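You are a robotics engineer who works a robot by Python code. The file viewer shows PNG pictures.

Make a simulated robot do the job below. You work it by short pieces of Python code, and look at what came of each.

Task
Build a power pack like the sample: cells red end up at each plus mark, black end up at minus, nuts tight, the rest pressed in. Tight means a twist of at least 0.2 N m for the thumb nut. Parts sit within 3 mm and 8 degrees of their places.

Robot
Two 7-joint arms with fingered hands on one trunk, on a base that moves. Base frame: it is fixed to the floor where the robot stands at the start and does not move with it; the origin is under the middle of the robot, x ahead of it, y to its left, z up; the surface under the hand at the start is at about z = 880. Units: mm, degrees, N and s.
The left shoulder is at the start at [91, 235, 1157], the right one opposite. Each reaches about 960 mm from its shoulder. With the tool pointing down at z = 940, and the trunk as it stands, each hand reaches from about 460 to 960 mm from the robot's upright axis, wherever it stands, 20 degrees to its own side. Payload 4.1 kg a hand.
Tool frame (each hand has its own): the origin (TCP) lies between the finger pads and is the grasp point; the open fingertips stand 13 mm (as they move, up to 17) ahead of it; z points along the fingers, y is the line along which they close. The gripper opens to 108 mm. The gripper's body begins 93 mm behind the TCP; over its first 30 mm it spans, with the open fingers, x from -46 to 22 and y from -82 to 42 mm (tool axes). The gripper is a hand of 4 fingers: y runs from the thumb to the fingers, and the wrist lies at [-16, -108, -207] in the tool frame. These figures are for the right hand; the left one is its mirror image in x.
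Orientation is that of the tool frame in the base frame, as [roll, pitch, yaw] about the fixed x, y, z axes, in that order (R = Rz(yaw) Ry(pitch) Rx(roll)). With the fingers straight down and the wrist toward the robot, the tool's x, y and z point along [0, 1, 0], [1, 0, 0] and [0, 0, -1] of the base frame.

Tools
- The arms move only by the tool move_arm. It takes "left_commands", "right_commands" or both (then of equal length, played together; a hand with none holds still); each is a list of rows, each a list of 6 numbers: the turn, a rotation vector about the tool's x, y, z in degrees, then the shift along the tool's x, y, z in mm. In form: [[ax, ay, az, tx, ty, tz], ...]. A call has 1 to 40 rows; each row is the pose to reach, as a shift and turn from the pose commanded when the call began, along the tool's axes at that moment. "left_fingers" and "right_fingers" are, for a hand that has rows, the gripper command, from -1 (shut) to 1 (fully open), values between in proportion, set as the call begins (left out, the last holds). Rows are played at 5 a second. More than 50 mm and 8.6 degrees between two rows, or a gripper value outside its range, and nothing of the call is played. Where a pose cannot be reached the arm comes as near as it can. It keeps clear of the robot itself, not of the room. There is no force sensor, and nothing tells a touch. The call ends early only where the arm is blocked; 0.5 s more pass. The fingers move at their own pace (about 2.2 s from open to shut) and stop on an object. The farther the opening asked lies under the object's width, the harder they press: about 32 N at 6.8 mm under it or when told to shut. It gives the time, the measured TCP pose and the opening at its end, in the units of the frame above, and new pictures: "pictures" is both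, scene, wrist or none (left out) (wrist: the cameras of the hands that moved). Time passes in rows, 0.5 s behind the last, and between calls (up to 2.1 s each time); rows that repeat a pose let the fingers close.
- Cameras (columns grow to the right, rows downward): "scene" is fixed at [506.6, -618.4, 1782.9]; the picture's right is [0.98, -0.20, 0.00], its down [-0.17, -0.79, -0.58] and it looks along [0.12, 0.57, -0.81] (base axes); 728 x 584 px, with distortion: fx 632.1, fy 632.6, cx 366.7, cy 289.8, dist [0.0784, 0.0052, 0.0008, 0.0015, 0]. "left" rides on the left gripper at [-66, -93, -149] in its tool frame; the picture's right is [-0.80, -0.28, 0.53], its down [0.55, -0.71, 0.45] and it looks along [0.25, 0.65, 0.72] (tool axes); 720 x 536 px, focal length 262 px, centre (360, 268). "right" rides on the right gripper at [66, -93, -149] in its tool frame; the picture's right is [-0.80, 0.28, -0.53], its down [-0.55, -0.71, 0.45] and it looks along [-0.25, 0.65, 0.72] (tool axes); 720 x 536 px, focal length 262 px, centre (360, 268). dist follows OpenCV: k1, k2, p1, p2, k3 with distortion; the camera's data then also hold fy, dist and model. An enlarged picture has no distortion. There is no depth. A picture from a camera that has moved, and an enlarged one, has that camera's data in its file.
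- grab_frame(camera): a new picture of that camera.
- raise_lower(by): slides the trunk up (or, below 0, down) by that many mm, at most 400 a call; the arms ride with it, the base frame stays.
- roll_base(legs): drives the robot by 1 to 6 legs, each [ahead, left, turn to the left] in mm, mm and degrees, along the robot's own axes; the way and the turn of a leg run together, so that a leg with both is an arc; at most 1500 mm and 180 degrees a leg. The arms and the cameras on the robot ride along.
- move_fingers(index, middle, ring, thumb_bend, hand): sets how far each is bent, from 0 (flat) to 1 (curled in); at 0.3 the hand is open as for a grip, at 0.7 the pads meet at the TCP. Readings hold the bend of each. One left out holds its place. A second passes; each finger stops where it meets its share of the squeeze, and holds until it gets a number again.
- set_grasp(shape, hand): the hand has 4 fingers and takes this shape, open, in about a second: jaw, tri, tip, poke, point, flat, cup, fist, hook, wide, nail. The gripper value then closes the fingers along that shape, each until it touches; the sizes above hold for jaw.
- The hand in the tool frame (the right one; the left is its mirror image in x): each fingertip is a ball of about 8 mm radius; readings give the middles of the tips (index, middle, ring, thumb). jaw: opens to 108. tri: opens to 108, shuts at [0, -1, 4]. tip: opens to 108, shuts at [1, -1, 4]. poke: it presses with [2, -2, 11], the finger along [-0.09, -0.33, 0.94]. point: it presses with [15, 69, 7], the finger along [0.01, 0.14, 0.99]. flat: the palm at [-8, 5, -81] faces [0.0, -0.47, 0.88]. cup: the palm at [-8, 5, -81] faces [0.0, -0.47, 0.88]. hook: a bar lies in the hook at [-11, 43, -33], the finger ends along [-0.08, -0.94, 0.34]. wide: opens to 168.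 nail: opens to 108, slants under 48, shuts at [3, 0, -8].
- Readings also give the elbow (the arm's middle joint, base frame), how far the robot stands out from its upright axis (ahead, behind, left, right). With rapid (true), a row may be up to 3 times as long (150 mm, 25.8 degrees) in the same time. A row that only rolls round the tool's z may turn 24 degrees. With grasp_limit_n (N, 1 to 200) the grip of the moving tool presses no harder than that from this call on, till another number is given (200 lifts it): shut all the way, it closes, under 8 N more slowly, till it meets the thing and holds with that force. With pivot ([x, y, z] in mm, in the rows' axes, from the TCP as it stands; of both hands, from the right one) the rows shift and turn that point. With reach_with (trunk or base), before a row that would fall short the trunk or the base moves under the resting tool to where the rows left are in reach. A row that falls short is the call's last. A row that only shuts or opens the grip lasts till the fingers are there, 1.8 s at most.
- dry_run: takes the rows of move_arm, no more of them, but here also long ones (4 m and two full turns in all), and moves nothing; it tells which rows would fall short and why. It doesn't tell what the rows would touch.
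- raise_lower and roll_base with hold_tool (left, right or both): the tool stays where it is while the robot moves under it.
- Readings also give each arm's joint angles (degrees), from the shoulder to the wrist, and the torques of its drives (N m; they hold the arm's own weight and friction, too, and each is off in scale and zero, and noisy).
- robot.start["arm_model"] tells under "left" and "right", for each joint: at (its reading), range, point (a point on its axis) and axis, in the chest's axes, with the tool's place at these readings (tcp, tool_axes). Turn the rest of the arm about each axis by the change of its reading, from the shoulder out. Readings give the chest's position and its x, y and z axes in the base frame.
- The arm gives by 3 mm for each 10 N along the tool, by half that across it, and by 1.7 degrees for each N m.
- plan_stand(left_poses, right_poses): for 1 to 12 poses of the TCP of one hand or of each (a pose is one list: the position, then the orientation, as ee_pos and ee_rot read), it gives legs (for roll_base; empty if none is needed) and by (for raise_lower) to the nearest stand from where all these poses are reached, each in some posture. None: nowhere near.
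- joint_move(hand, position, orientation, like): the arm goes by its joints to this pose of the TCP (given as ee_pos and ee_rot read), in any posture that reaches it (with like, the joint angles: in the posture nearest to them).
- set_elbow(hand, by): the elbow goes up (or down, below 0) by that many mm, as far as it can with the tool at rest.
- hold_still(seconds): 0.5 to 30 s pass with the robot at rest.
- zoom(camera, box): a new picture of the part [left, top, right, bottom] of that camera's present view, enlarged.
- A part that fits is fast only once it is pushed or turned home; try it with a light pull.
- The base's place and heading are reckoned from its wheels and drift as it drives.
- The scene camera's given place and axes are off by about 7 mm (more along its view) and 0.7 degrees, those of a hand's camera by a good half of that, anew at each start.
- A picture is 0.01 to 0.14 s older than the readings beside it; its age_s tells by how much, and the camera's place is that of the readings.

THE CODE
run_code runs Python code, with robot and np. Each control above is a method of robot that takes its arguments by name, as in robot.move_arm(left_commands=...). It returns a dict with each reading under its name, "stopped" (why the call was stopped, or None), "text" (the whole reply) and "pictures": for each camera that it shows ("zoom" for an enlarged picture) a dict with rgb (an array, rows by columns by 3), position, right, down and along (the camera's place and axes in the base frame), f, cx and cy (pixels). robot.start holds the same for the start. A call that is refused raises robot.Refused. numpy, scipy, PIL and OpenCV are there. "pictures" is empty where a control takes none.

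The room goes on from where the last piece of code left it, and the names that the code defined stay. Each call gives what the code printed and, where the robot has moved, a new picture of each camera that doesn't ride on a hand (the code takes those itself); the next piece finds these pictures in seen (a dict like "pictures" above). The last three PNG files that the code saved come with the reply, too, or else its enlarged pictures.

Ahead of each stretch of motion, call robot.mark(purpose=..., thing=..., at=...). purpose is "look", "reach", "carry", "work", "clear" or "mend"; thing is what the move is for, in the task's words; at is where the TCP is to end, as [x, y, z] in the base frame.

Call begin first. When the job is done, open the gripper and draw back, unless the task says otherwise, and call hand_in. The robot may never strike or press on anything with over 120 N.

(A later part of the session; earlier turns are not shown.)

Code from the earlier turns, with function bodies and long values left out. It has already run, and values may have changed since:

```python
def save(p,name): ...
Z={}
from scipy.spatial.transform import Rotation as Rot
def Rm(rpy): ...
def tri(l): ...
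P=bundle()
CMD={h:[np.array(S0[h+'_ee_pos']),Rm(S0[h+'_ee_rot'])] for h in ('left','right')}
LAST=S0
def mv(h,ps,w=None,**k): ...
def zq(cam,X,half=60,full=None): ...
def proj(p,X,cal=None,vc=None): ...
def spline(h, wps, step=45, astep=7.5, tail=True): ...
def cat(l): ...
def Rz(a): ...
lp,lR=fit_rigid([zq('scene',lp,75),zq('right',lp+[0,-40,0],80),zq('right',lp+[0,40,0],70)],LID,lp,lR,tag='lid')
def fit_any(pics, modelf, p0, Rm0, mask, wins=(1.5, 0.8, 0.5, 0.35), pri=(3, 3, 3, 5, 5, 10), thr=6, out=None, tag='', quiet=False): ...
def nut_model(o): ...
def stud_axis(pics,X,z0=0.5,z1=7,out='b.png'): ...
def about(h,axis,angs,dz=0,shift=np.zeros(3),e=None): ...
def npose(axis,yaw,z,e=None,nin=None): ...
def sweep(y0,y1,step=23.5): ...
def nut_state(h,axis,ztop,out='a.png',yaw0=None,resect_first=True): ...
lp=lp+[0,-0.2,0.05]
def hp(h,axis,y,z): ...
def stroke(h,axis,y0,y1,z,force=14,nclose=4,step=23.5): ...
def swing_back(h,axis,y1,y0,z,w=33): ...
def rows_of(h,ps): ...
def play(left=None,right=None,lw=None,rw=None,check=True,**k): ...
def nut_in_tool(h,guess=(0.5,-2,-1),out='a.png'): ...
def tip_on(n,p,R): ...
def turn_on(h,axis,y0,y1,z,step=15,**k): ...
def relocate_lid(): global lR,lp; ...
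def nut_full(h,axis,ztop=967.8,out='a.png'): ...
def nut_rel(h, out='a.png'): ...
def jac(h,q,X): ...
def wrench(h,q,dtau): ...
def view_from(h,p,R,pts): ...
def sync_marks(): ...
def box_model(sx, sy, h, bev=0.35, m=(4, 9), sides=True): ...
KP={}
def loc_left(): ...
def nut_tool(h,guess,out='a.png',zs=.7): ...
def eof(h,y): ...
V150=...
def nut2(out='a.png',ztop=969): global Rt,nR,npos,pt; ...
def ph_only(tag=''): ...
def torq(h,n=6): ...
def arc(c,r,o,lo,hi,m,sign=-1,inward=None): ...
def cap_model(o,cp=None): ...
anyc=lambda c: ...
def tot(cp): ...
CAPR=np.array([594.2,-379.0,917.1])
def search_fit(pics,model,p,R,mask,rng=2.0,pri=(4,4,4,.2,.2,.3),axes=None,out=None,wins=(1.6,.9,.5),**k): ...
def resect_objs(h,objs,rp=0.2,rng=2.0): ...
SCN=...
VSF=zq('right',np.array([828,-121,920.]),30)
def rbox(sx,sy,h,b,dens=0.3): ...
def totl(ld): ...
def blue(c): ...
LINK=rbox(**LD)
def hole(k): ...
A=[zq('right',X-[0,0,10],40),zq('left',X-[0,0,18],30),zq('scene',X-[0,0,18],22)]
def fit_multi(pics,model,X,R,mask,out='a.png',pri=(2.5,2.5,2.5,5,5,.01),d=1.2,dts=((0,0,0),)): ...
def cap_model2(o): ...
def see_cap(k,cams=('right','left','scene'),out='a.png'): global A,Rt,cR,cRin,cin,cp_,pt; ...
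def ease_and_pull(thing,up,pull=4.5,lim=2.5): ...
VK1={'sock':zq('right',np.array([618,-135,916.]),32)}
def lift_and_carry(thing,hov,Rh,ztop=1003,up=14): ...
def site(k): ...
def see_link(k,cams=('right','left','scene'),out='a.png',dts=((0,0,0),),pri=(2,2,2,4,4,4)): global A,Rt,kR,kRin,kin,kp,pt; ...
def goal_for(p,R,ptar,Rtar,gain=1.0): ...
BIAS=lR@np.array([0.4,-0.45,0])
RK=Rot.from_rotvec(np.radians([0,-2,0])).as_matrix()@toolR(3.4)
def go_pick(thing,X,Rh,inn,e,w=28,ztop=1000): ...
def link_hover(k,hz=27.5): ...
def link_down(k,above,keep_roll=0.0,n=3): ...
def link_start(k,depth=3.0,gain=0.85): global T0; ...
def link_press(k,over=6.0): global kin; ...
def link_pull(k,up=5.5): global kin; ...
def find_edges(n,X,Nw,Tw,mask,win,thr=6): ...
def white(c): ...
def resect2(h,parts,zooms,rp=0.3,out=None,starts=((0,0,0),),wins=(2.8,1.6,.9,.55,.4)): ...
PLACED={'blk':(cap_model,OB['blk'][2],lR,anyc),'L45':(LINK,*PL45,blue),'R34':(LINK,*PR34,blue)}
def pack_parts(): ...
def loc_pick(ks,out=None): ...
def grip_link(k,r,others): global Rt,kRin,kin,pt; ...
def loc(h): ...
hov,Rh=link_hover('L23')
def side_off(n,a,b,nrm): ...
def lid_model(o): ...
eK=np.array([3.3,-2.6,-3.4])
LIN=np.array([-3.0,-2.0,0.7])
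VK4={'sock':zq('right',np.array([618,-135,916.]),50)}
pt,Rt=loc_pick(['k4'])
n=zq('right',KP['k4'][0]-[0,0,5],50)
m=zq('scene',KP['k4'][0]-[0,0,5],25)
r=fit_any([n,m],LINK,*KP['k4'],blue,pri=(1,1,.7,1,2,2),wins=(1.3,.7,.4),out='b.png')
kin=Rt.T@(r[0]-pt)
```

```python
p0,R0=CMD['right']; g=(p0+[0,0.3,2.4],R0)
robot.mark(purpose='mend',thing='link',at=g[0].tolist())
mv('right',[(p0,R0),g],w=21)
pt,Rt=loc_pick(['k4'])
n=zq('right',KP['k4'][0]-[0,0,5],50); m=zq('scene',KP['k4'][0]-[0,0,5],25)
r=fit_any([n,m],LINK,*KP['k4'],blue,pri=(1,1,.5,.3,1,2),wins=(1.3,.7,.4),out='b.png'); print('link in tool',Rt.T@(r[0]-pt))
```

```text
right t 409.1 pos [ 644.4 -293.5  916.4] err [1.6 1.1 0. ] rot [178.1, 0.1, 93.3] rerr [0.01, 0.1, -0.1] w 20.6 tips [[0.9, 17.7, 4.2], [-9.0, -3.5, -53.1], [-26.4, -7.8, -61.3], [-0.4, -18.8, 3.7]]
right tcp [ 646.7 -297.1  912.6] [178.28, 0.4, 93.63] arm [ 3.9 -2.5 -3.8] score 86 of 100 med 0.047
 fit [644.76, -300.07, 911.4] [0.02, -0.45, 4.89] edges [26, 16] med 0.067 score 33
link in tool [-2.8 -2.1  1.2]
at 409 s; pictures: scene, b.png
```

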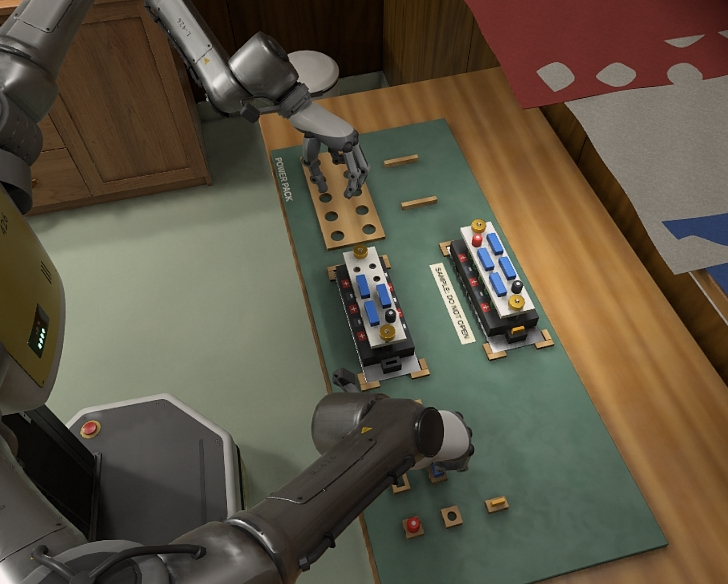

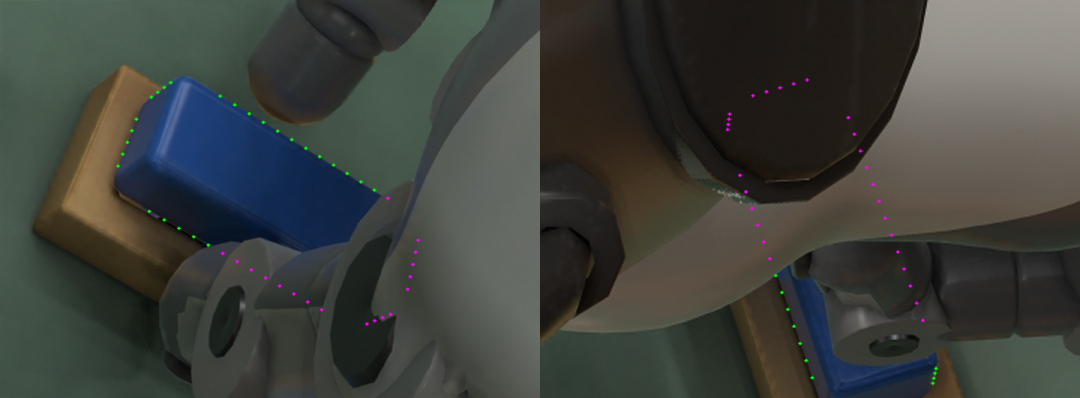

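```python
KP['k4']=(r[0],r[1]); g=CMD['right']
robot.mark(purpose='reach',thing='link',at=g[0].tolist())
mv('right',[tuple(g)]*3,w=0,grasp_limit_n=12)
pt,Rt=loc_pick(['k4'])
n=zq('right',KP['k4'][0]-[0,0,5],50); m=zq('scene',KP['k4'][0]-[0,0,5],25)
r=fit_any([n,m],LINK,*KP['k4'],blue,pri=(1,1,.7,1,2,2),wins=(1.3,.7,.4),out='b.png'); kin=Rt.T@(r[0]-pt); kRin=Rt.T@r[1]; print('link in tool',kin)
assert np.abs(kin-[-2.7,-2.2,0.5]).max()<1.6 and LAST['right_gripper_width']<13
eL=np.array([2.8,-3.8,-0.2])
hov,Rh=link_hover('R12'); print(Rot.from_matrix(Rh).as_euler('xyz',degrees=True))
lift_and_carry('link',hov,Rh,ztop=1004)
see_link('R12',dts=((0,0,0),(3,0,0),(-3,0,0),(0,0,4),(0,0,-4)))
```

```text
right t 410.8 pos [ 644.4 -293.6  916.3] err [ 1.6  1.  -0.1] rot [178.1, 0.1, 93.3] rerr [0.01, 0.1, -0.1] w 11.5 tips [[1.7, 12.1, 4.1], [-10.5, -3.5, -61.2], [-26.6, -7.0, -69.1], [0.7, -12.3, 2.5]]
right tcp [ 647.2 -297.8  912.4] [178.13, 0.32, 93.37] arm [ 4.4 -3.2 -3.9] score 75 of 93 med 0.05
 fit [644.47, -299.76, 912.34] [-0.43, -0.12, 6.08] edges [20, 15] med 0.061 score 26
link in tool [-1.8 -2.9 -0. ]
[178.3  -0.7  90.7]
right t 414.8 pos [625.2  17.9 981.6] err [ 2.7 -2.   0.3] rot [178.3, -0.6, 90.7] rerr [-0.12, -0.02, -0.01] w 11.6 tips [[1.7, 12.1, 4.1], [-10.2, -2.2, -64.2], [-27.3, -2.9, -71.1], [0.7, -12.3, 2.5]]
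right tcp [626.4  14.7 980.8] [178.54, -0.54, 90.62] arm [ 3.9 -5.2 -0.5] score 230 of 302 med 0.062
left tcp [590.2 188.9 984.7] [173.79, 13.54, 64.41] arm [ 0.2 -1.1 -0.3] score 214 of 259 med 0.039
 fit [624.56, 12.63, 980.37] [3.84, 3.36, 5.93] edges [20, 25, 19] med 0.065 score 49
in tool [-2.1 -1.9  0.4] top - site [ 2.3 -2.  26.9] tilt [3.34, 3.29, 2.42]
  pin R1 [ 0.6 -1.   8.3]
  pin R2 [ 1.7 -0.9  6.6]
at 415 s; pictures: scene, b.png, a.png
```

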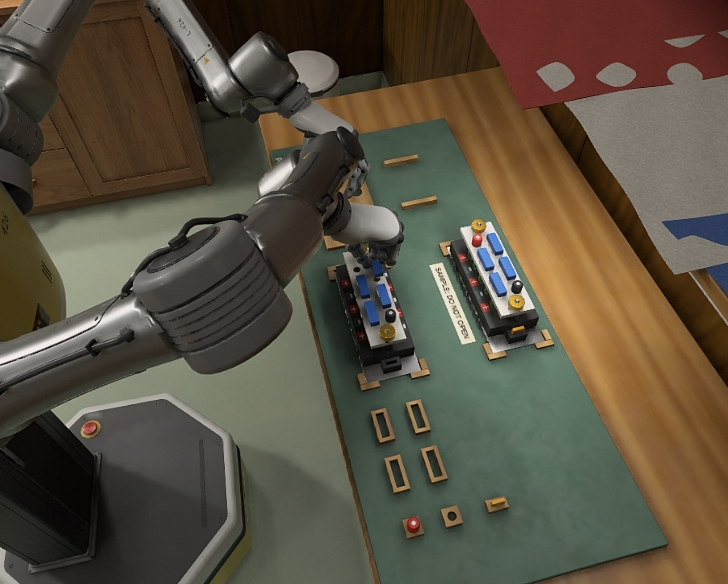

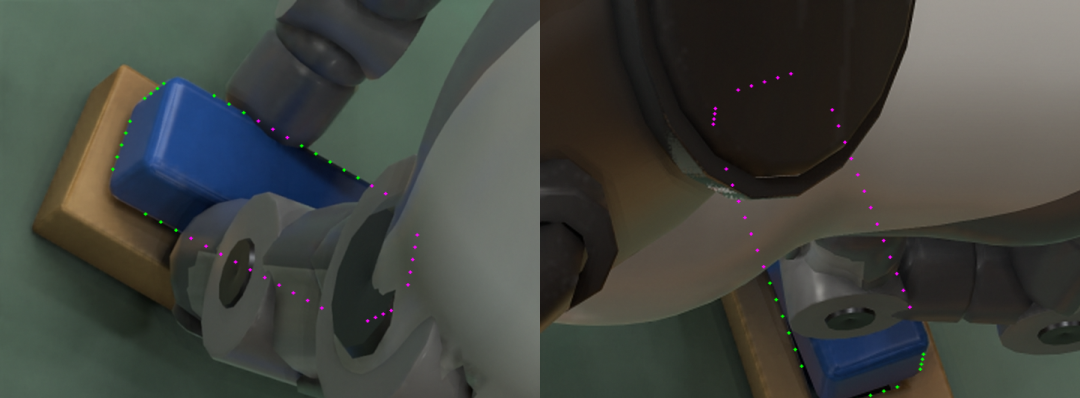

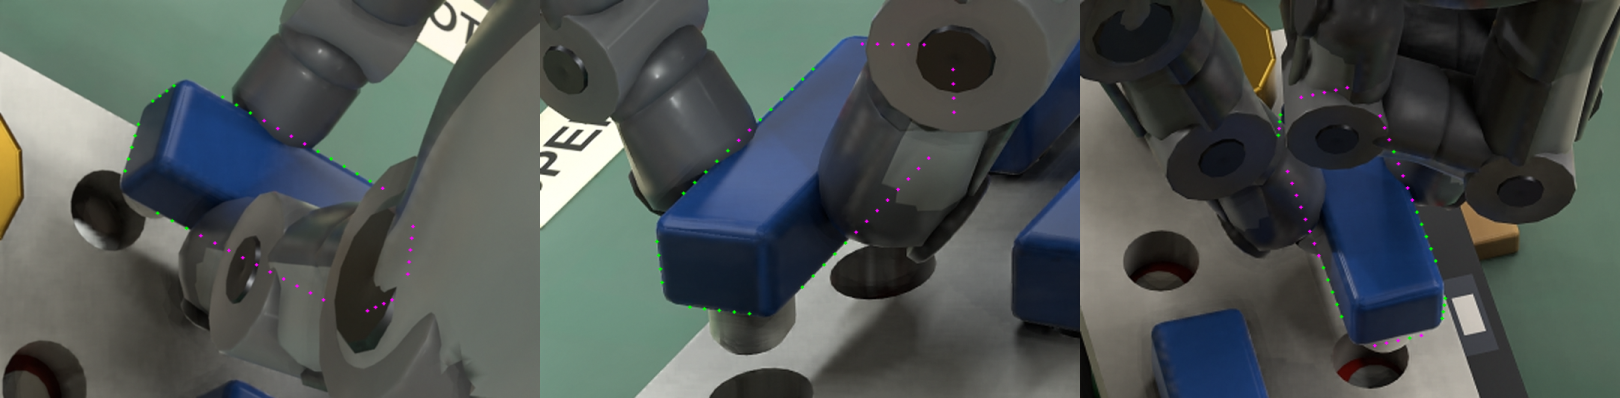

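```python
res=[]
for dy in (0,1,2):
  for dz in (0,1,2):
    for rx in (0,2,4):
        res.append(fit_any(A,LINK,kp+[0,dy,dz],lR@Rot.from_rotvec(np.radians([rx,2.5,2])).as_matrix(),blue,quiet=True,wins=(1.3,.8,.5,.35),pri=(2,2,2,4,4,4)))
res.sort(key=lambda t:-t[2])
for q in res[:6]: print(round(q[2],1),lR.T@(q[0]-site('R12')),np.degrees(Rot.from_matrix(lR.T@q[1]).as_rotvec()))
kp,kR,_=fit_any(A,LINK,res[0][0],res[0][1],blue,wins=(.5,.35),pri=(2,2,2,4,4,4),out='a.png'); kin=Rt.T@(kp-pt); kRin=Rt.T@kR; print(kin)
```

```text
49.1 [ 2.3 -2.  27. ] [3.2 3.5 2.4]
48.9 [ 2.3 -2.  27. ] [3.1 3.4 2.4]
48.8 [ 2.3 -2.  27. ] [3.1 3.4 2.4]
48.5 [ 2.3 -2.  27. ] [3.2 3.4 2.4]
48.4 [ 2.3 -2.  27. ] [3.2 3.4 2.4]
48.4 [ 2.3 -2.  27. ] [3.1 3.4 2.4]
 fit [624.54, 12.68, 980.44] [3.72, 3.51, 5.92] edges [20, 25, 23] med 0.068 score 49
[-2.  -1.9  0.3]
at 415 s; pictures: a.png
```

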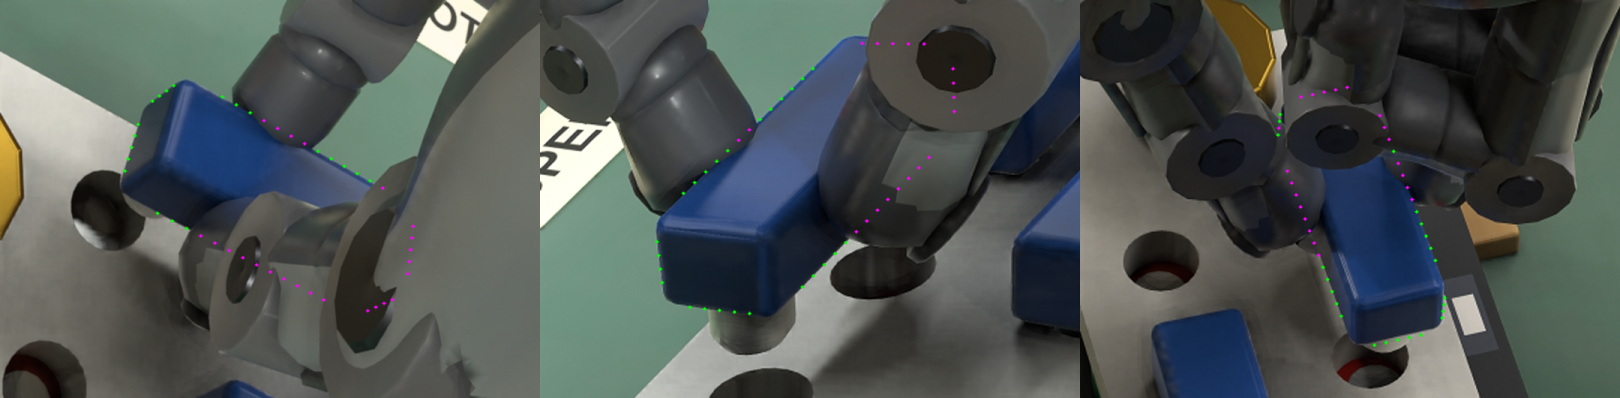

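```python
def reloc(apply=True,out=None):
    global lp,lR,PLACED
    n=zq('scene',lp+[0,-10,0],75)
    def comp(o):
        E=[lid_model(o)]
        return cat(E)
    p,R,s=fit_any([n],comp,lp,lR,white,pri=(2,2,.02,.02,.02,1),wins=(1.4,.8,.45),out=out,quiet=True)
    print('lid shift',(p-lp).round(2).tolist(),round(float(np.degrees(Rot.from_matrix(lR.T@R).as_rotvec()[2])),2),'score',round(s))
    if apply:
        Q=R@lR.T; PLACED={k:(m,p+Q@(q-lp),Q@Rq,mask) for k,(m,q,Rq,mask) in PLACED.items()}; lp,lR=p,R
reloc(out='b.png')
see_link('R12',dts=((0,0,0),(-2,0,0)))
```

```text
lid shift [0.35, 0.12, 0.0] 0.05 score 93
right tcp [626.7  14.9 980.8] [178.54, -0.56, 90.68] arm [ 4.2 -5.  -0.5] score 234 of 303 med 0.06
left tcp [590.4 188.9 984.7] [173.77, 13.53, 64.47] arm [ 0.4 -1.1 -0.3] score 217 of 262 med 0.038
 fit [624.43, 12.95, 980.77] [2.66, 2.26, 5.12] edges [20, 26, 23] med 0.057 score 58
in tool [-1.9 -2.3 -0. ] top - site [ 1.9 -1.8 27.3] tilt [2.2, 2.14, 1.61]
  pin R1 [ 0.8 -1.1  8.3]
  pin R2 [ 1.5 -1.1  7.3]
at 415 s; pictures: b.png, a.png
```

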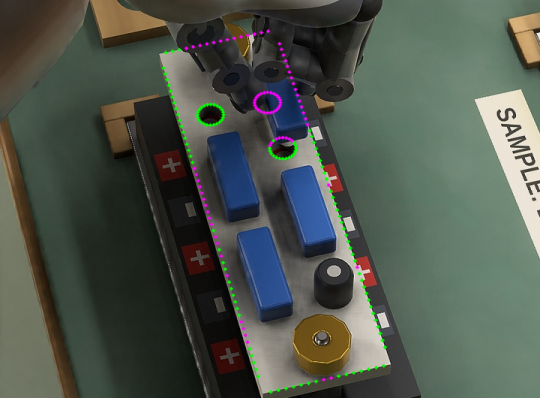

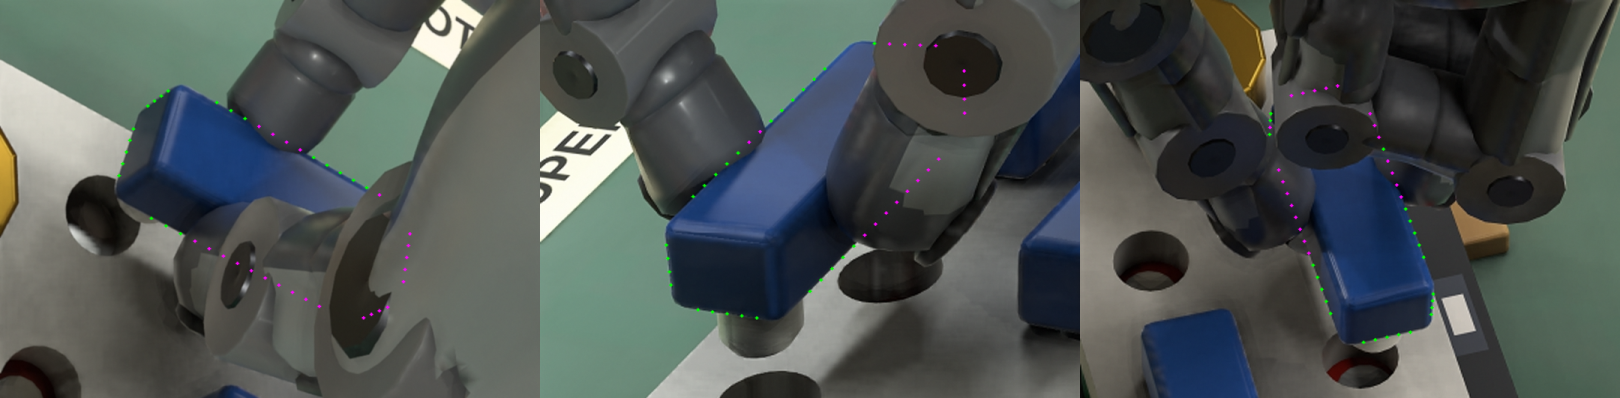

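```python
link_down('R12',2.5,keep_roll=0.8,n=2)
```

```text
right t 415.7 pos [623.  20. 977.] err [ 1.9 -1.3  1. ] rot [176.9, 1.6, 88.7] rerr [-0.19, 0.05, -0.4] w 11.6 tips [[1.7, 12.1, 4.1], [-10.2, -2.2, -64.2], [-27.3, -2.9, -71.1], [0.7, -12.3, 2.5]]
right tcp [624.5  16.1 974.7] [177.15, 1.54, 88.98] arm [ 3.4 -5.3 -1.3] score 201 of 261 med 0.054
left tcp [590.4 189.  984.7] [173.74, 13.51, 64.45] arm [ 0.4 -1.  -0.3] score 158 of 196 med 0.045
 fit [622.17, 14.16, 974.61] [0.59, 1.29, 3.5] edges [21, 25, 20] med 0.053 score 55
in tool [-1.9 -2.3  0. ] top - site [-0.3 -0.5 21.1] tilt [0.17, 1.13, 0.04]
  pin R1 [-0.7 -0.5  1.6]
  pin R2 [-0.7 -0.5  1.6]
at 416 s; pictures: scene, a.png
```

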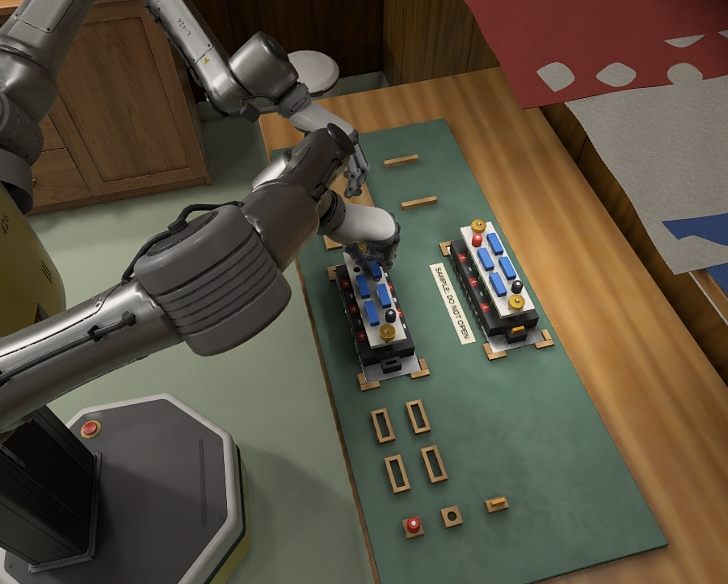

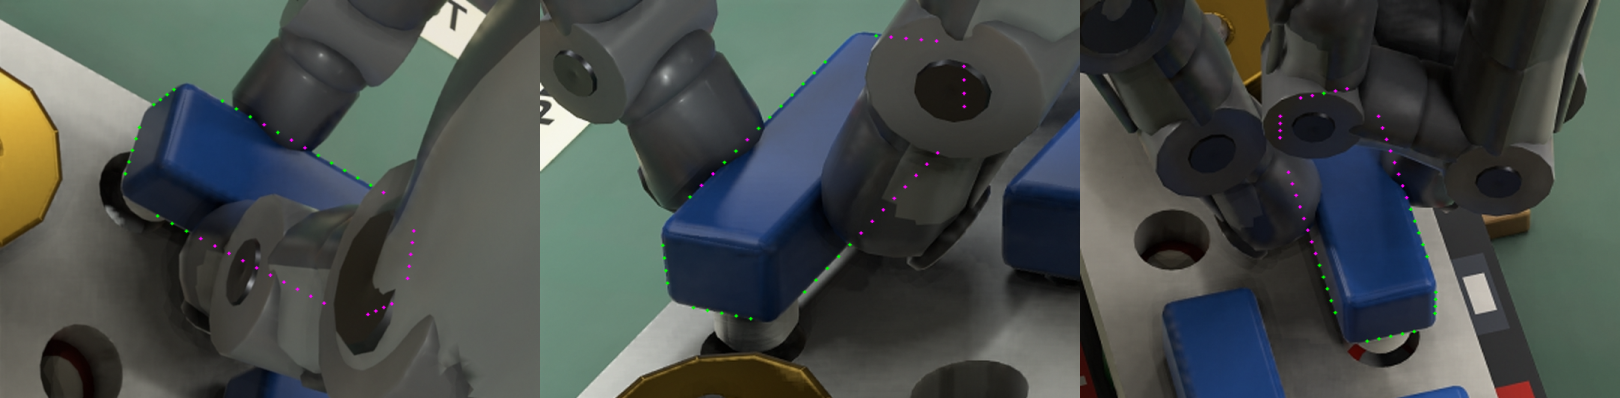

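```python
BIAS=lR@np.array([0.15,-0.5,0])
link_start('R12')
```

```text
right t 416.8 pos [625.   20.4 971.7] err [ 3.2 -1.1  0.3] rot [176.8, 1.5, 88.8] rerr [-0.09, -0.05, -0.3] w 11.6 tips [[1.7, 12.1, 4.1], [-10.2, -2.2, -64.2], [-27.3, -2.9, -71.1], [0.7, -12.3, 2.5]]
right tcp [625.   17.6 971. ] [177.11, 1.59, 88.99] arm [ 3.2 -3.8 -0.4] score 204 of 256 med 0.051
left tcp [590.4 189.1 984.7] [173.79, 13.52, 64.48] arm [ 0.4 -0.9 -0.3] score 157 of 195 med 0.044
 fit [622.65, 15.79, 970.92] [0.02, 1.09, 3.16] edges [19, 24, 21] med 0.044 score 54
in tool [-1.9 -2.3 -0. ] top - site [ 0.3  1.1 17.4] tilt [-0.4, 0.93, -0.3]
  pin R1 [ 0.1  0.9 -2.2]
  pin R2 [-0.1  0.9 -2. ]
at 417 s; pictures: scene, a.png
```

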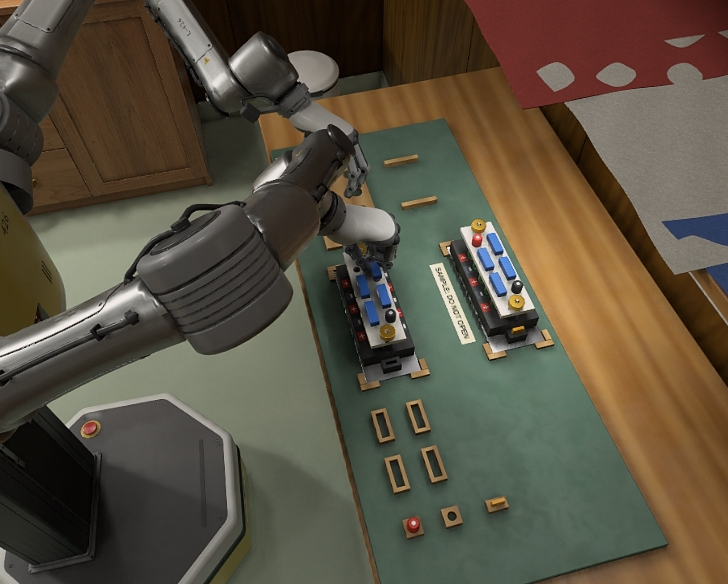

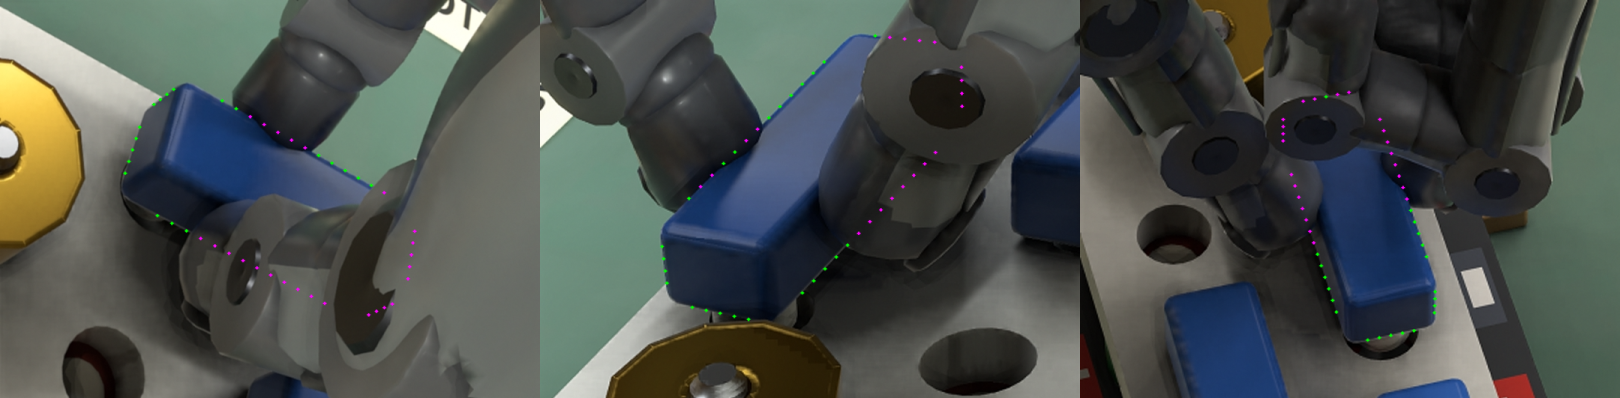

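```python
link_press('R12')
```

```text
right t 418.1 pos [624.8  21.  967.3] err [3.1 0.5 6.8] rot [176.7, 1.4, 89.0] rerr [0.01, -0.16, -0.1] w 8.7 tips [[1.2, 11.6, 4.3], [-9.3, -1.8, -63.7], [-27.2, -5.2, -70.8], [-0.2, -11.9, 3.8]]
right tcp [624.9  16.8 965.4] [176.91, 1.52, 89.01] arm [ 3.2 -3.6  4.9] score 200 of 246 med 0.046
left tcp [589.3 188.4 985.5] [173.71, 13.45, 64.47] arm [-0.7 -1.6  0.5] score 136 of 170 med 0.042
 fit [622.51, 14.31, 966.11] [0.63, 0.66, 0.43] edges [18, 17, 24] med 0.055 score 47
in tool [-2.6 -2.3 -0.8] top - site [ 0.1 -0.4 12.6] tilt [0.23, 0.47, -3.02]
  pin R1 [ 0.7 -0.4 -6.8]
  pin R2 [-0.8 -0.4 -7. ]
hand exerts F [  3.2   3.3 -12.2] T [-0.01, -0.01, -0.05] +- 0.1 res [0.37, 0.21, -0.24, -0.07, 0.02, -0.03, -0.0]
at 418 s; pictures: scene, a.png, b.png
```

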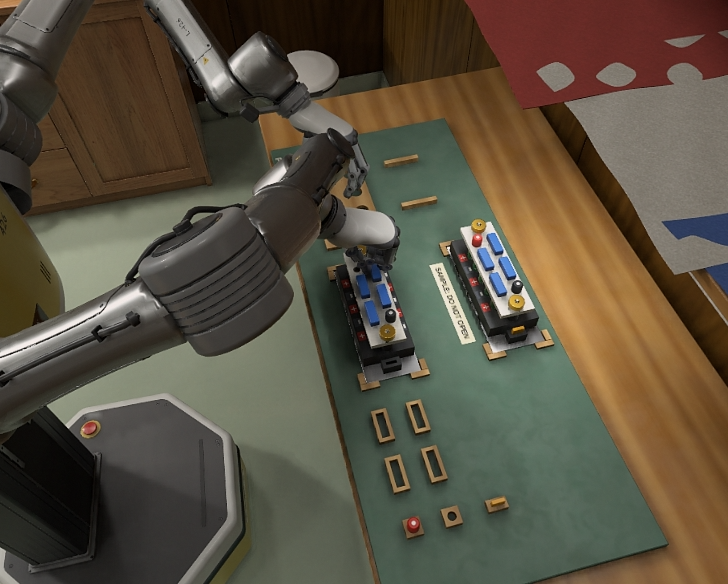

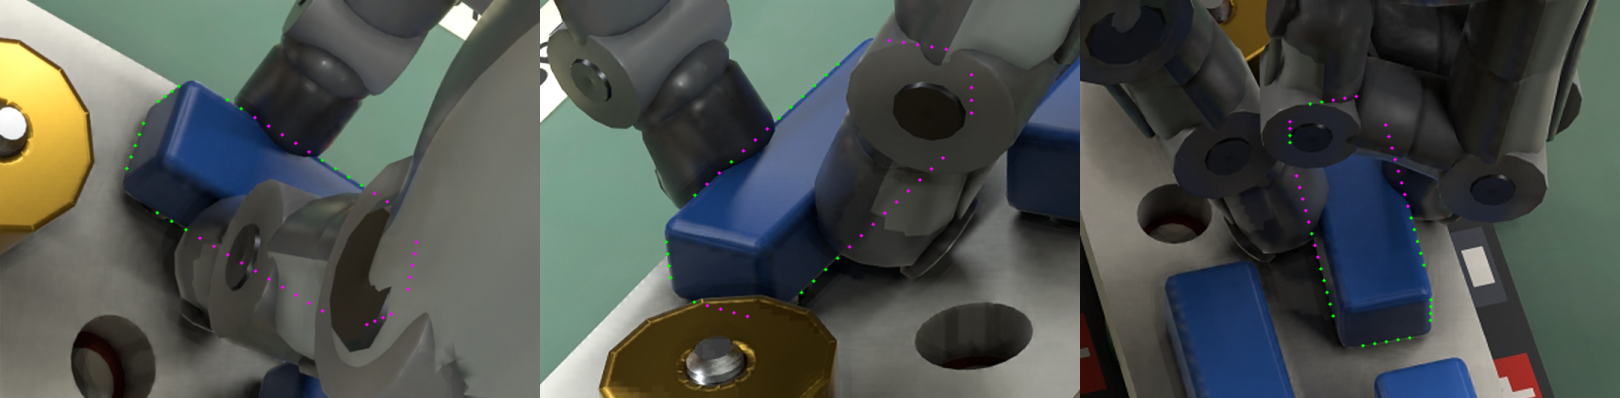

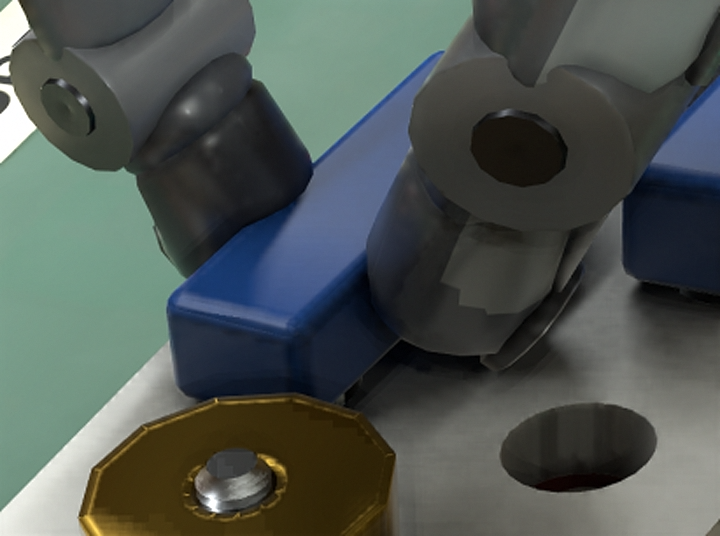

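```python
link_pull('R12'); PR12=(kp.copy(),kR.copy())
```

```text
right t 418.9 pos [623.5  20.1 967.6] err [ 1.8 -0.3  1.6] rot [176.9, 1.6, 88.9] rerr [-0.19, 0.05, -0.2] w 8.6 tips [[1.2, 11.6, 4.3], [-9.3, -1.8, -63.7], [-27.2, -5.2, -70.8], [-0.2, -11.9, 3.8]]
right t 420.4 pos [624.4  19.9 972.4] err [ 2.7 -0.5  1.4] rot [176.9, 1.6, 88.9] rerr [-0.19, 0.05, -0.2] w 9.7 tips [[0.7, 13.1, 5.1], [-9.0, -2.3, -59.4], [-27.0, -6.0, -67.2], [-0.8, -13.8, 3.3]]
right tcp [625.4  16.7 969.6] [177.13, 1.57, 89.03] arm [ 3.6 -3.6 -1.4] score 213 of 268 med 0.044
left tcp [590.1 188.9 985.2] [173.76, 13.5, 64.48] arm [ 0.1 -1.1  0.2] score 153 of 197 med 0.053
 fit [622.75, 14.28, 965.96] [0.89, 1.94, 0.8] edges [20, 20, 25] med 0.051 score 51
in tool [-2.4 -2.8  3.6] top - site [ 0.3 -0.5 12.5] tilt [0.52, 1.75, -2.67]
  pin R1 [ 0.4 -0.3 -6.9]
  pin R2 [-0.9 -0.3 -7.2]
hand exerts F [-0.3 -0.5  2.6] T [0.02, 0.02, 0.04] +- 0.1 res [0.22, -0.55, 0.0, 0.16, -0.02, 0.02, 0.0]
at 420 s; pictures: scene, a.png
```

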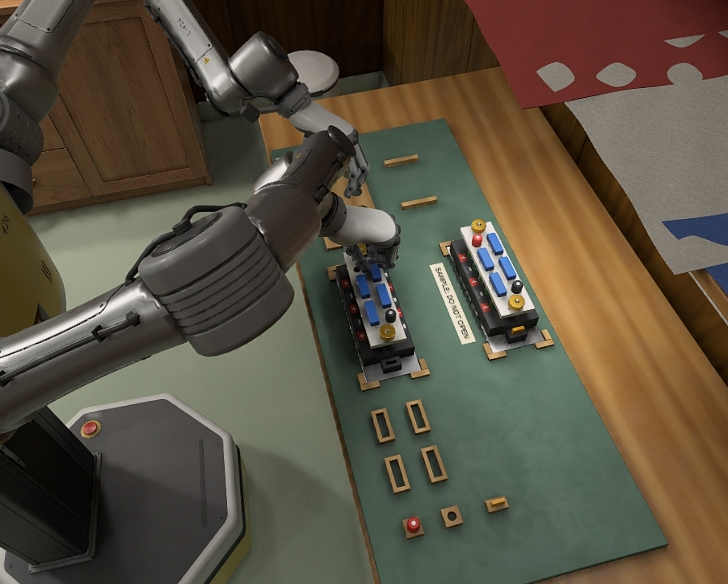

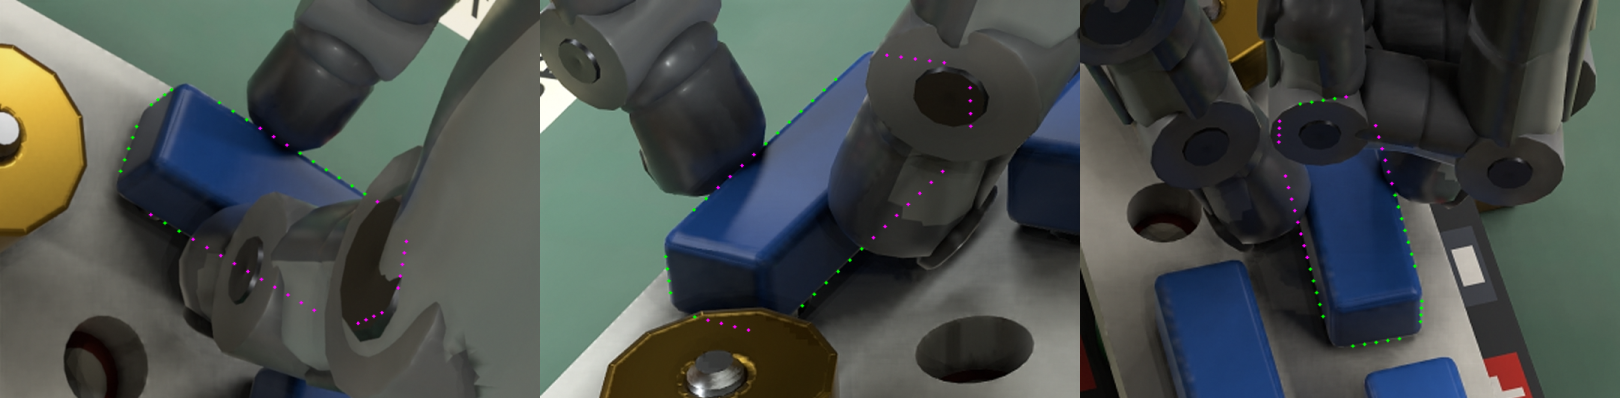

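```python
PLACED['R12']=(LINK,PR12[0],lR@Rz(-2.7),blue); FREE=['L1']
FS={'fu':zq('scene',P['fu']-[0,0,6],20),'sock':zq('scene',np.array([618,-136,912.]),20),'red':zq('scene',CAPR-[0,0,8],20)}
FL=zq('left',P['fu']-[0,0,6],22)
save(Z[FS['fu']],'a.png'); save(Z[VSF],'b.png'); save(Z[VK4['sock']],'c.png')
```

```text
at 420 s; pictures: a.png, b.png, c.png
```

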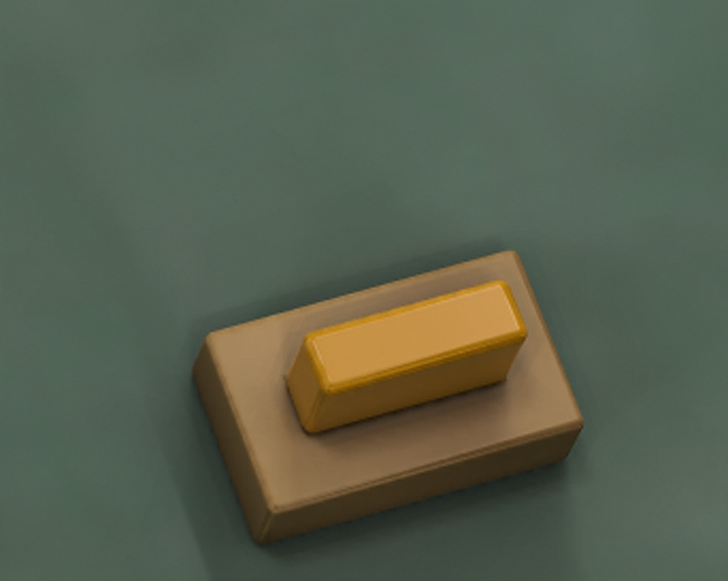

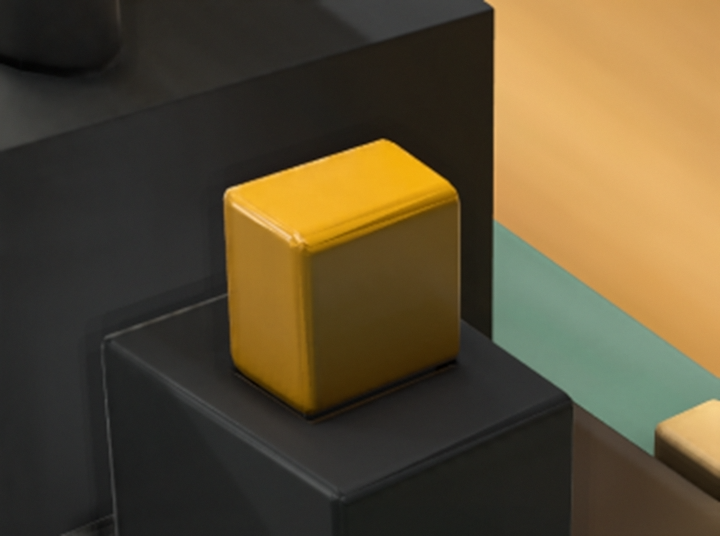

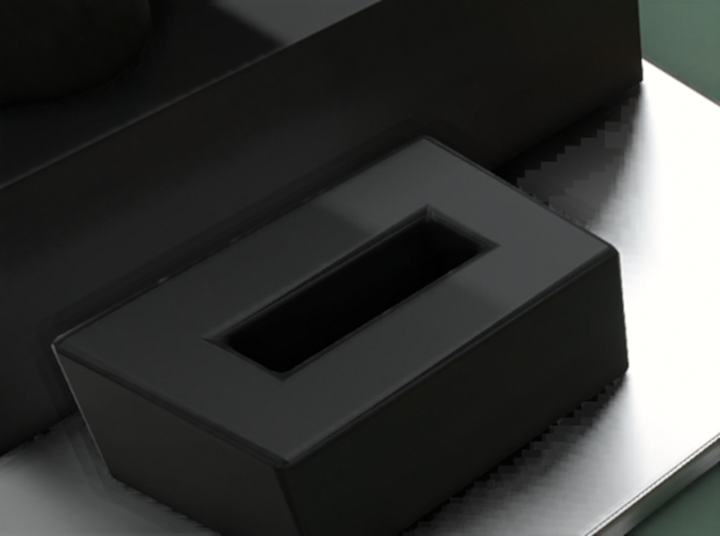

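```python
obs={'-+':((203,288),(128,360),(53,347)),'++':((488,214),(357,102),(425,135)),'+-':((533,345),(542,233),(620,252)),'--':((245,416),(339,492),(284,467))}
slo={'-+':((269,313),(245,351),(205,339)),'++':((450,267),(380,184),(429,204)),'+-':((467,314),(447,229),(501,245)),'--':((286,360),(317,398),(279,380))}
vs=[SCN['sock'],VK1['sock'],VK4['sock']]
for nm,D in (('top',obs),('slot',slo)):
    Q={k:tri([(n,*uv) for n,uv in zip(vs,v)]) for k,v in D.items()}
    for k in Q: print(nm,k,Q[k],lR.T@(Q[k]-lp),[np.round(proj(Z[n],Q[k])-uv).tolist() for n,uv in zip(vs,D[k])])
    print('mean',lR.T@(np.mean(list(Q.values()),0)-lp))
def orange(c): return (c[...,0]>2.0*c[...,2]+8)&(c[...,0]>c[...,1])
FD=dict(sx=21.,sy=7.,h=11.,b=.8); fp=P['fu'].copy()
for it in range(3):
    fp,fR,s=fit_any([FS['fu'],V150['fu']],rbox(**FD,dens=.6),fp,lR,anyc,pri=(2,2,2,.3,.3,1),wins=(1.3,.7,.4),quiet=True)
    for k,d in dict(sx=.4,sy=.3,h=.4).items():
        vals=FD[k]+d*np.arange(-3,4); sc=[]
        for v in vals:
            m=rbox(**{**FD,k:v},dens=.6); sc.append(fit_any([FS['fu'],V150['fu']],m,fp,fR,anyc,pri=(2,2,2,.3,.3,1),wins=(.8,.5,.35),quiet=True)[2]/len(m(np.array([100,100,100.]))[0]))
        FD[k]=round(float(vals[int(np.argmax(sc))]),2)
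print(FD); fp,fR,s=fit_any([FS['fu'],V150['fu']],rbox(**FD,dens=.6),fp,lR,anyc,pri=(2,2,2,.3,.3,1),wins=(.7,.4),out='a.png')
sf=fit_any([SCN['sfu'],VSF],rbox(**FD,dens=.6),np.array([828,-121,926.]),lR,anyc,pri=(3,3,3,.3,.3,2),wins=(2.5,1.5,.7,.4),out='b.png')
```

```text
top -+ [ 602.9 -127.9  912.5] [ -14.3 -101.2  -40. ] [[-1.0, -5.0], [-0.0, 9.0], [8.0, -3.0]]
top ++ [ 632.2 -126.   912.9] [  15.  -101.   -39.6] [[-2.0, -1.0], [-2.0, 2.0], [5.0, -1.0]]
top +- [ 633.3 -141.3  912.4] [  15.1 -116.4  -40. ] [[-1.0, 1.0], [-2.0, -1.0], [2.0, -1.0]]
top -- [ 604.  -143.2  912.9] [ -14.2 -116.5  -39.6] [[-1.0, -3.0], [-1.0, 6.0], [5.0, -3.0]]
mean [   0.4 -108.8  -39.8]
slot -+ [ 608.6 -132.7  913.3] [  -9.  -106.3  -39.2] [[-1.0, -2.0], [-1.0, 5.0], [4.0, -2.0]]
slot ++ [ 627.2 -131.2  913.1] [   9.7 -105.9  -39.4] [[-1.0, -2.0], [-1.0, 3.0], [4.0, -1.0]]
slot +- [ 627.7 -136.6  912.8] [   9.9 -111.3  -39.6] [[-1.0, -2.0], [-1.0, 3.0], [4.0, -1.0]]
slot -- [ 609.1 -138.   913.2] [  -8.9 -111.6  -39.3] [[-2.0, -3.0], [-1.0, 3.0], [8.0, -0.0]]
mean [   0.4 -108.7  -39.4]
{'sx': 21.0, 'sy': 7.0, 'h': 11.4, 'b': 0.8}
 fit [713.23, -372.31, 918.04] [0.37, 0.11, 3.29] edges [38, 0] med 0.034 score 35
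 fit [830.02, -121.12, 924.92] [0.52, 0.24, 4.69] edges [28, 43] med 0.099 score 45
at 420 s; pictures: a.png, b.png
```

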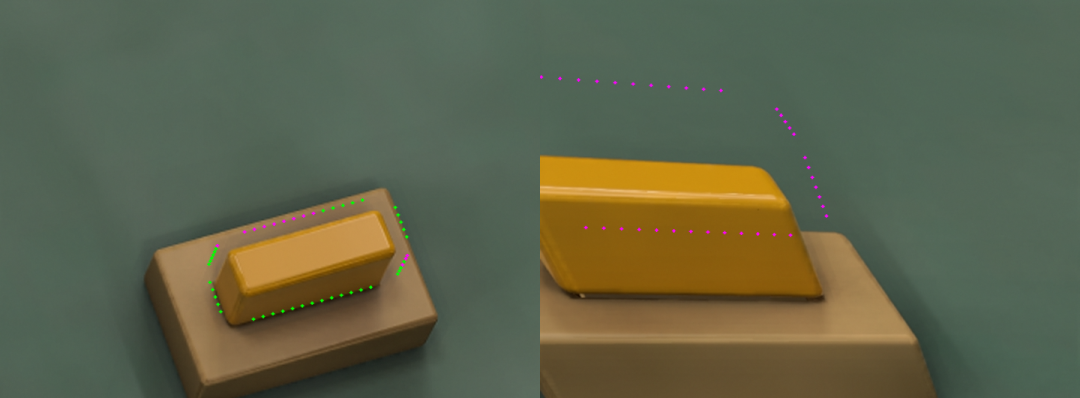

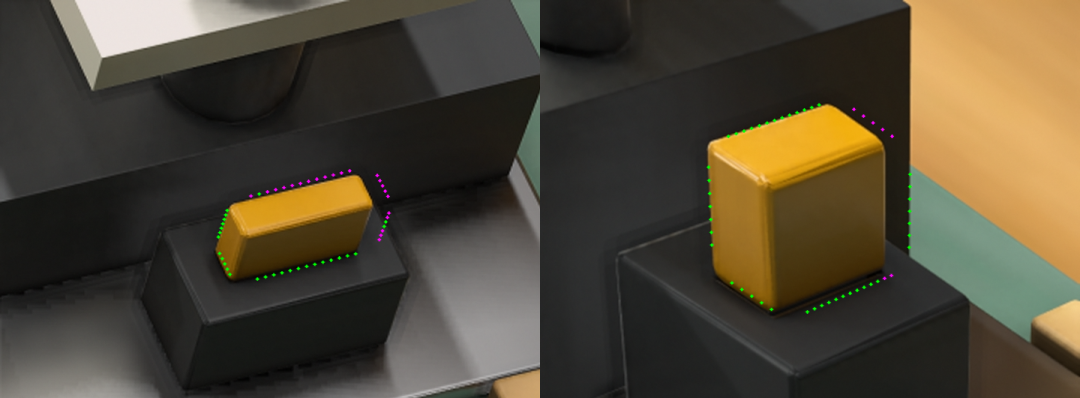

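```python
FD=dict(sx=18.6,sy=5.8,h=11.6,b=.7); fp=P['fu'].copy(); sp_=np.array([828.7,-121,925.])
sets=[[[FS['fu'],V150['fu']],fp],[[SCN['sfu'],VSF],sp_]]
for S in sets: S[1]=max((fit_any(S[0],rbox(**FD,dens=.6),S[1]+np.array(d),lR,orange,pri=(1.5,1.5,1.5,.3,.3,1),wins=(1.3,.7,.4),quiet=True) for d in ((0,0,0),(0,0,-1.5),(0,0,1),(1,0,0),(-1,0,0))),key=lambda t:t[2])[0]
for it in range(2):
    for k,d in dict(sx=.2,sy=.2,h=.25).items():
        vals=FD[k]+d*np.arange(-3,4); sc=[]
        for v in vals:
            m=rbox(**{**FD,k:v},dens=.6); sc.append(sum(fit_any(S[0],m,S[1],lR,orange,pri=(1,1,1,.3,.3,1),wins=(.8,.5,.35),quiet=True)[2] for S in sets)/len(m(np.array([100,100,100.]))[0]))
        FD[k]=round(float(vals[int(np.argmax(sc))]),2)
print(FD); FUSE=rbox(**FD,dens=.6)
fp,fR,s=fit_any(sets[0][0],FUSE,sets[0][1],lR,orange,pri=(1,1,1,.3,.3,1),wins=(.7,.4),out='a.png')
sf=fit_any(sets[1][0],FUSE,sets[1][1],lR,orange,pri=(1,1,1,.3,.3,2),wins=(.7,.4),out='b.png')
c1=tri([(SCN['sfu'],274,432),(VSF,338,497)]); c2=tri([(SCN['sfu'],543,367),(VSF,572,400)]); c3=tri([(SCN['sfu'],217,305),(VSF,104,338)]); print(c1,c2,c3,sf[0]-(c2+c3)/2)
```

```text
{'sx': 18.0, 'sy': 6.0, 'h': 11.85, 'b': 0.7}
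 fit [714.22, -371.27, 910.67] [0.62, 0.11, 3.64] edges [46, 37] med 0.055 score 68
 fit [829.13, -120.54, 924.6] [0.37, 0.22, 3.1] edges [42, 27] med 0.109 score 42
[ 814.3 -129.7  913. ] [ 843.4 -127.9  913. ] [ 813.5 -114.3  913.1] [ 0.7  0.5 11.5]
at 420 s; pictures: a.png, b.png
```

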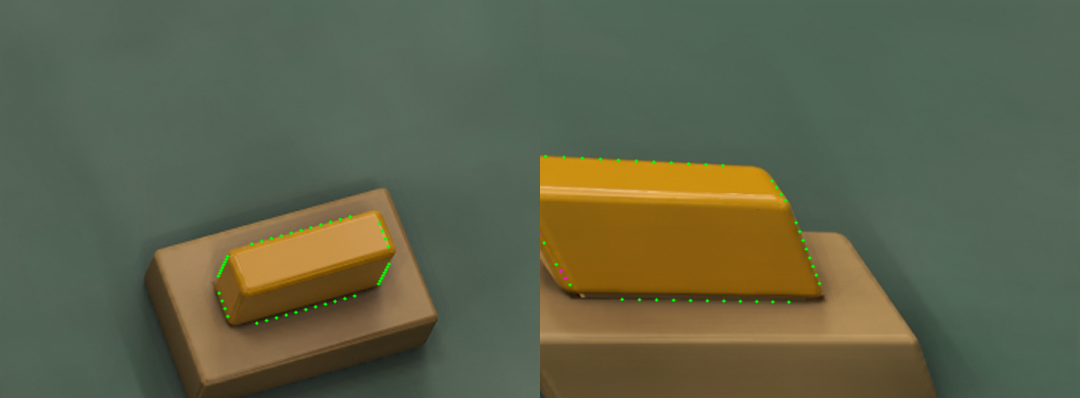

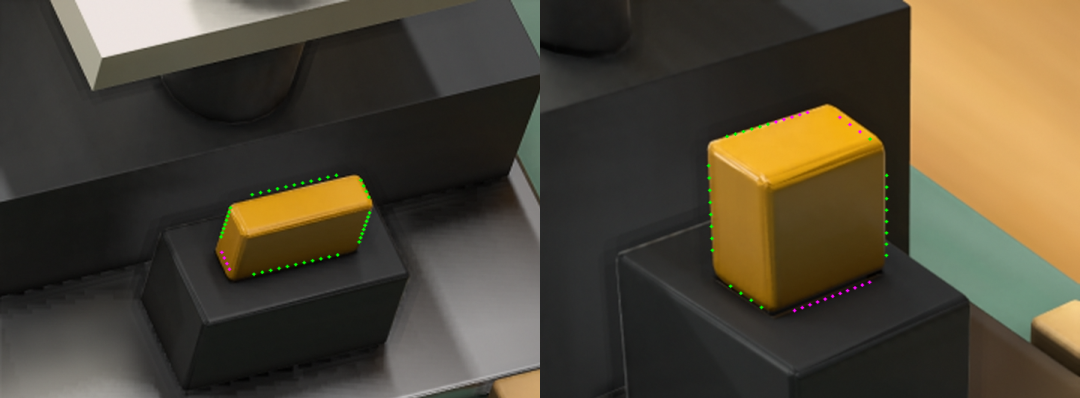

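```python
FD['h']=11.5; FUSE=rbox(**FD,dens=.6)
RCAP=Rm([177.8,0,45.0]); CIN=np.array([0.5,-2.2,-0.6]); CAPR=np.array([594.25,-379.0,916.8])
p0,R0=CMD['right']; hov=CAPR+[0,0,21]-RCAP@CIN-np.array([2.8,-3.2,-3.5])
robot.mark(purpose='clear',thing='link',at=(p0+[0,0,22]).tolist())
mv('right',[(p0+[0,0,3],R0),(p0+[0,0,11],R0),(p0+[0,0,22],R0)],w=22,grasp_limit_n=12)
robot.mark(purpose='reach',thing='red cap',at=hov.tolist())
mv('right',spline('right',[(np.r_[p0[:2]+[0,-25],1003],R0),(np.r_[607,-170,996],Rm([177.8,0,68])),(hov+[0,0,20],RCAP),(hov,RCAP)]),w=31)
print(LAST['right_joint angles'],LAST['right_elbow'])
save(robot.grab_frame(camera='right')['pictures']['right'],'b.png')
```

```text
right t 421.5 pos [623.5  19.1 994.9] err [ 1.8 -1.3  1.9] rot [176.9, 1.6, 88.9] rerr [-0.19, 0.05, -0.2] w 19.3 tips [[0.3, 18.3, 4.1], [-8.9, -3.5, -55.5], [-26.6, -6.8, -60.1], [-1.4, -19.7, 3.8]]
right t 424.8 pos [ 595.4 -379.8  940.6] err [ 2.7 -2.1 -0.2] rot [177.9, 0.0, 44.8] rerr [0.07, 0.07, -0.2] w 28.0 tips [[0.0, 22.4, 4.7], [-8.8, -4.7, -50.9], [-27.8, -7.3, -59.2], [-2.3, -24.1, 4.4]]
[115.9, 74.9, -125.4, 109.3, -111.5, 65.9, -73.7] [300.5, -502.4, 1334.5]
at 425 s; pictures: scene, b.png
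```

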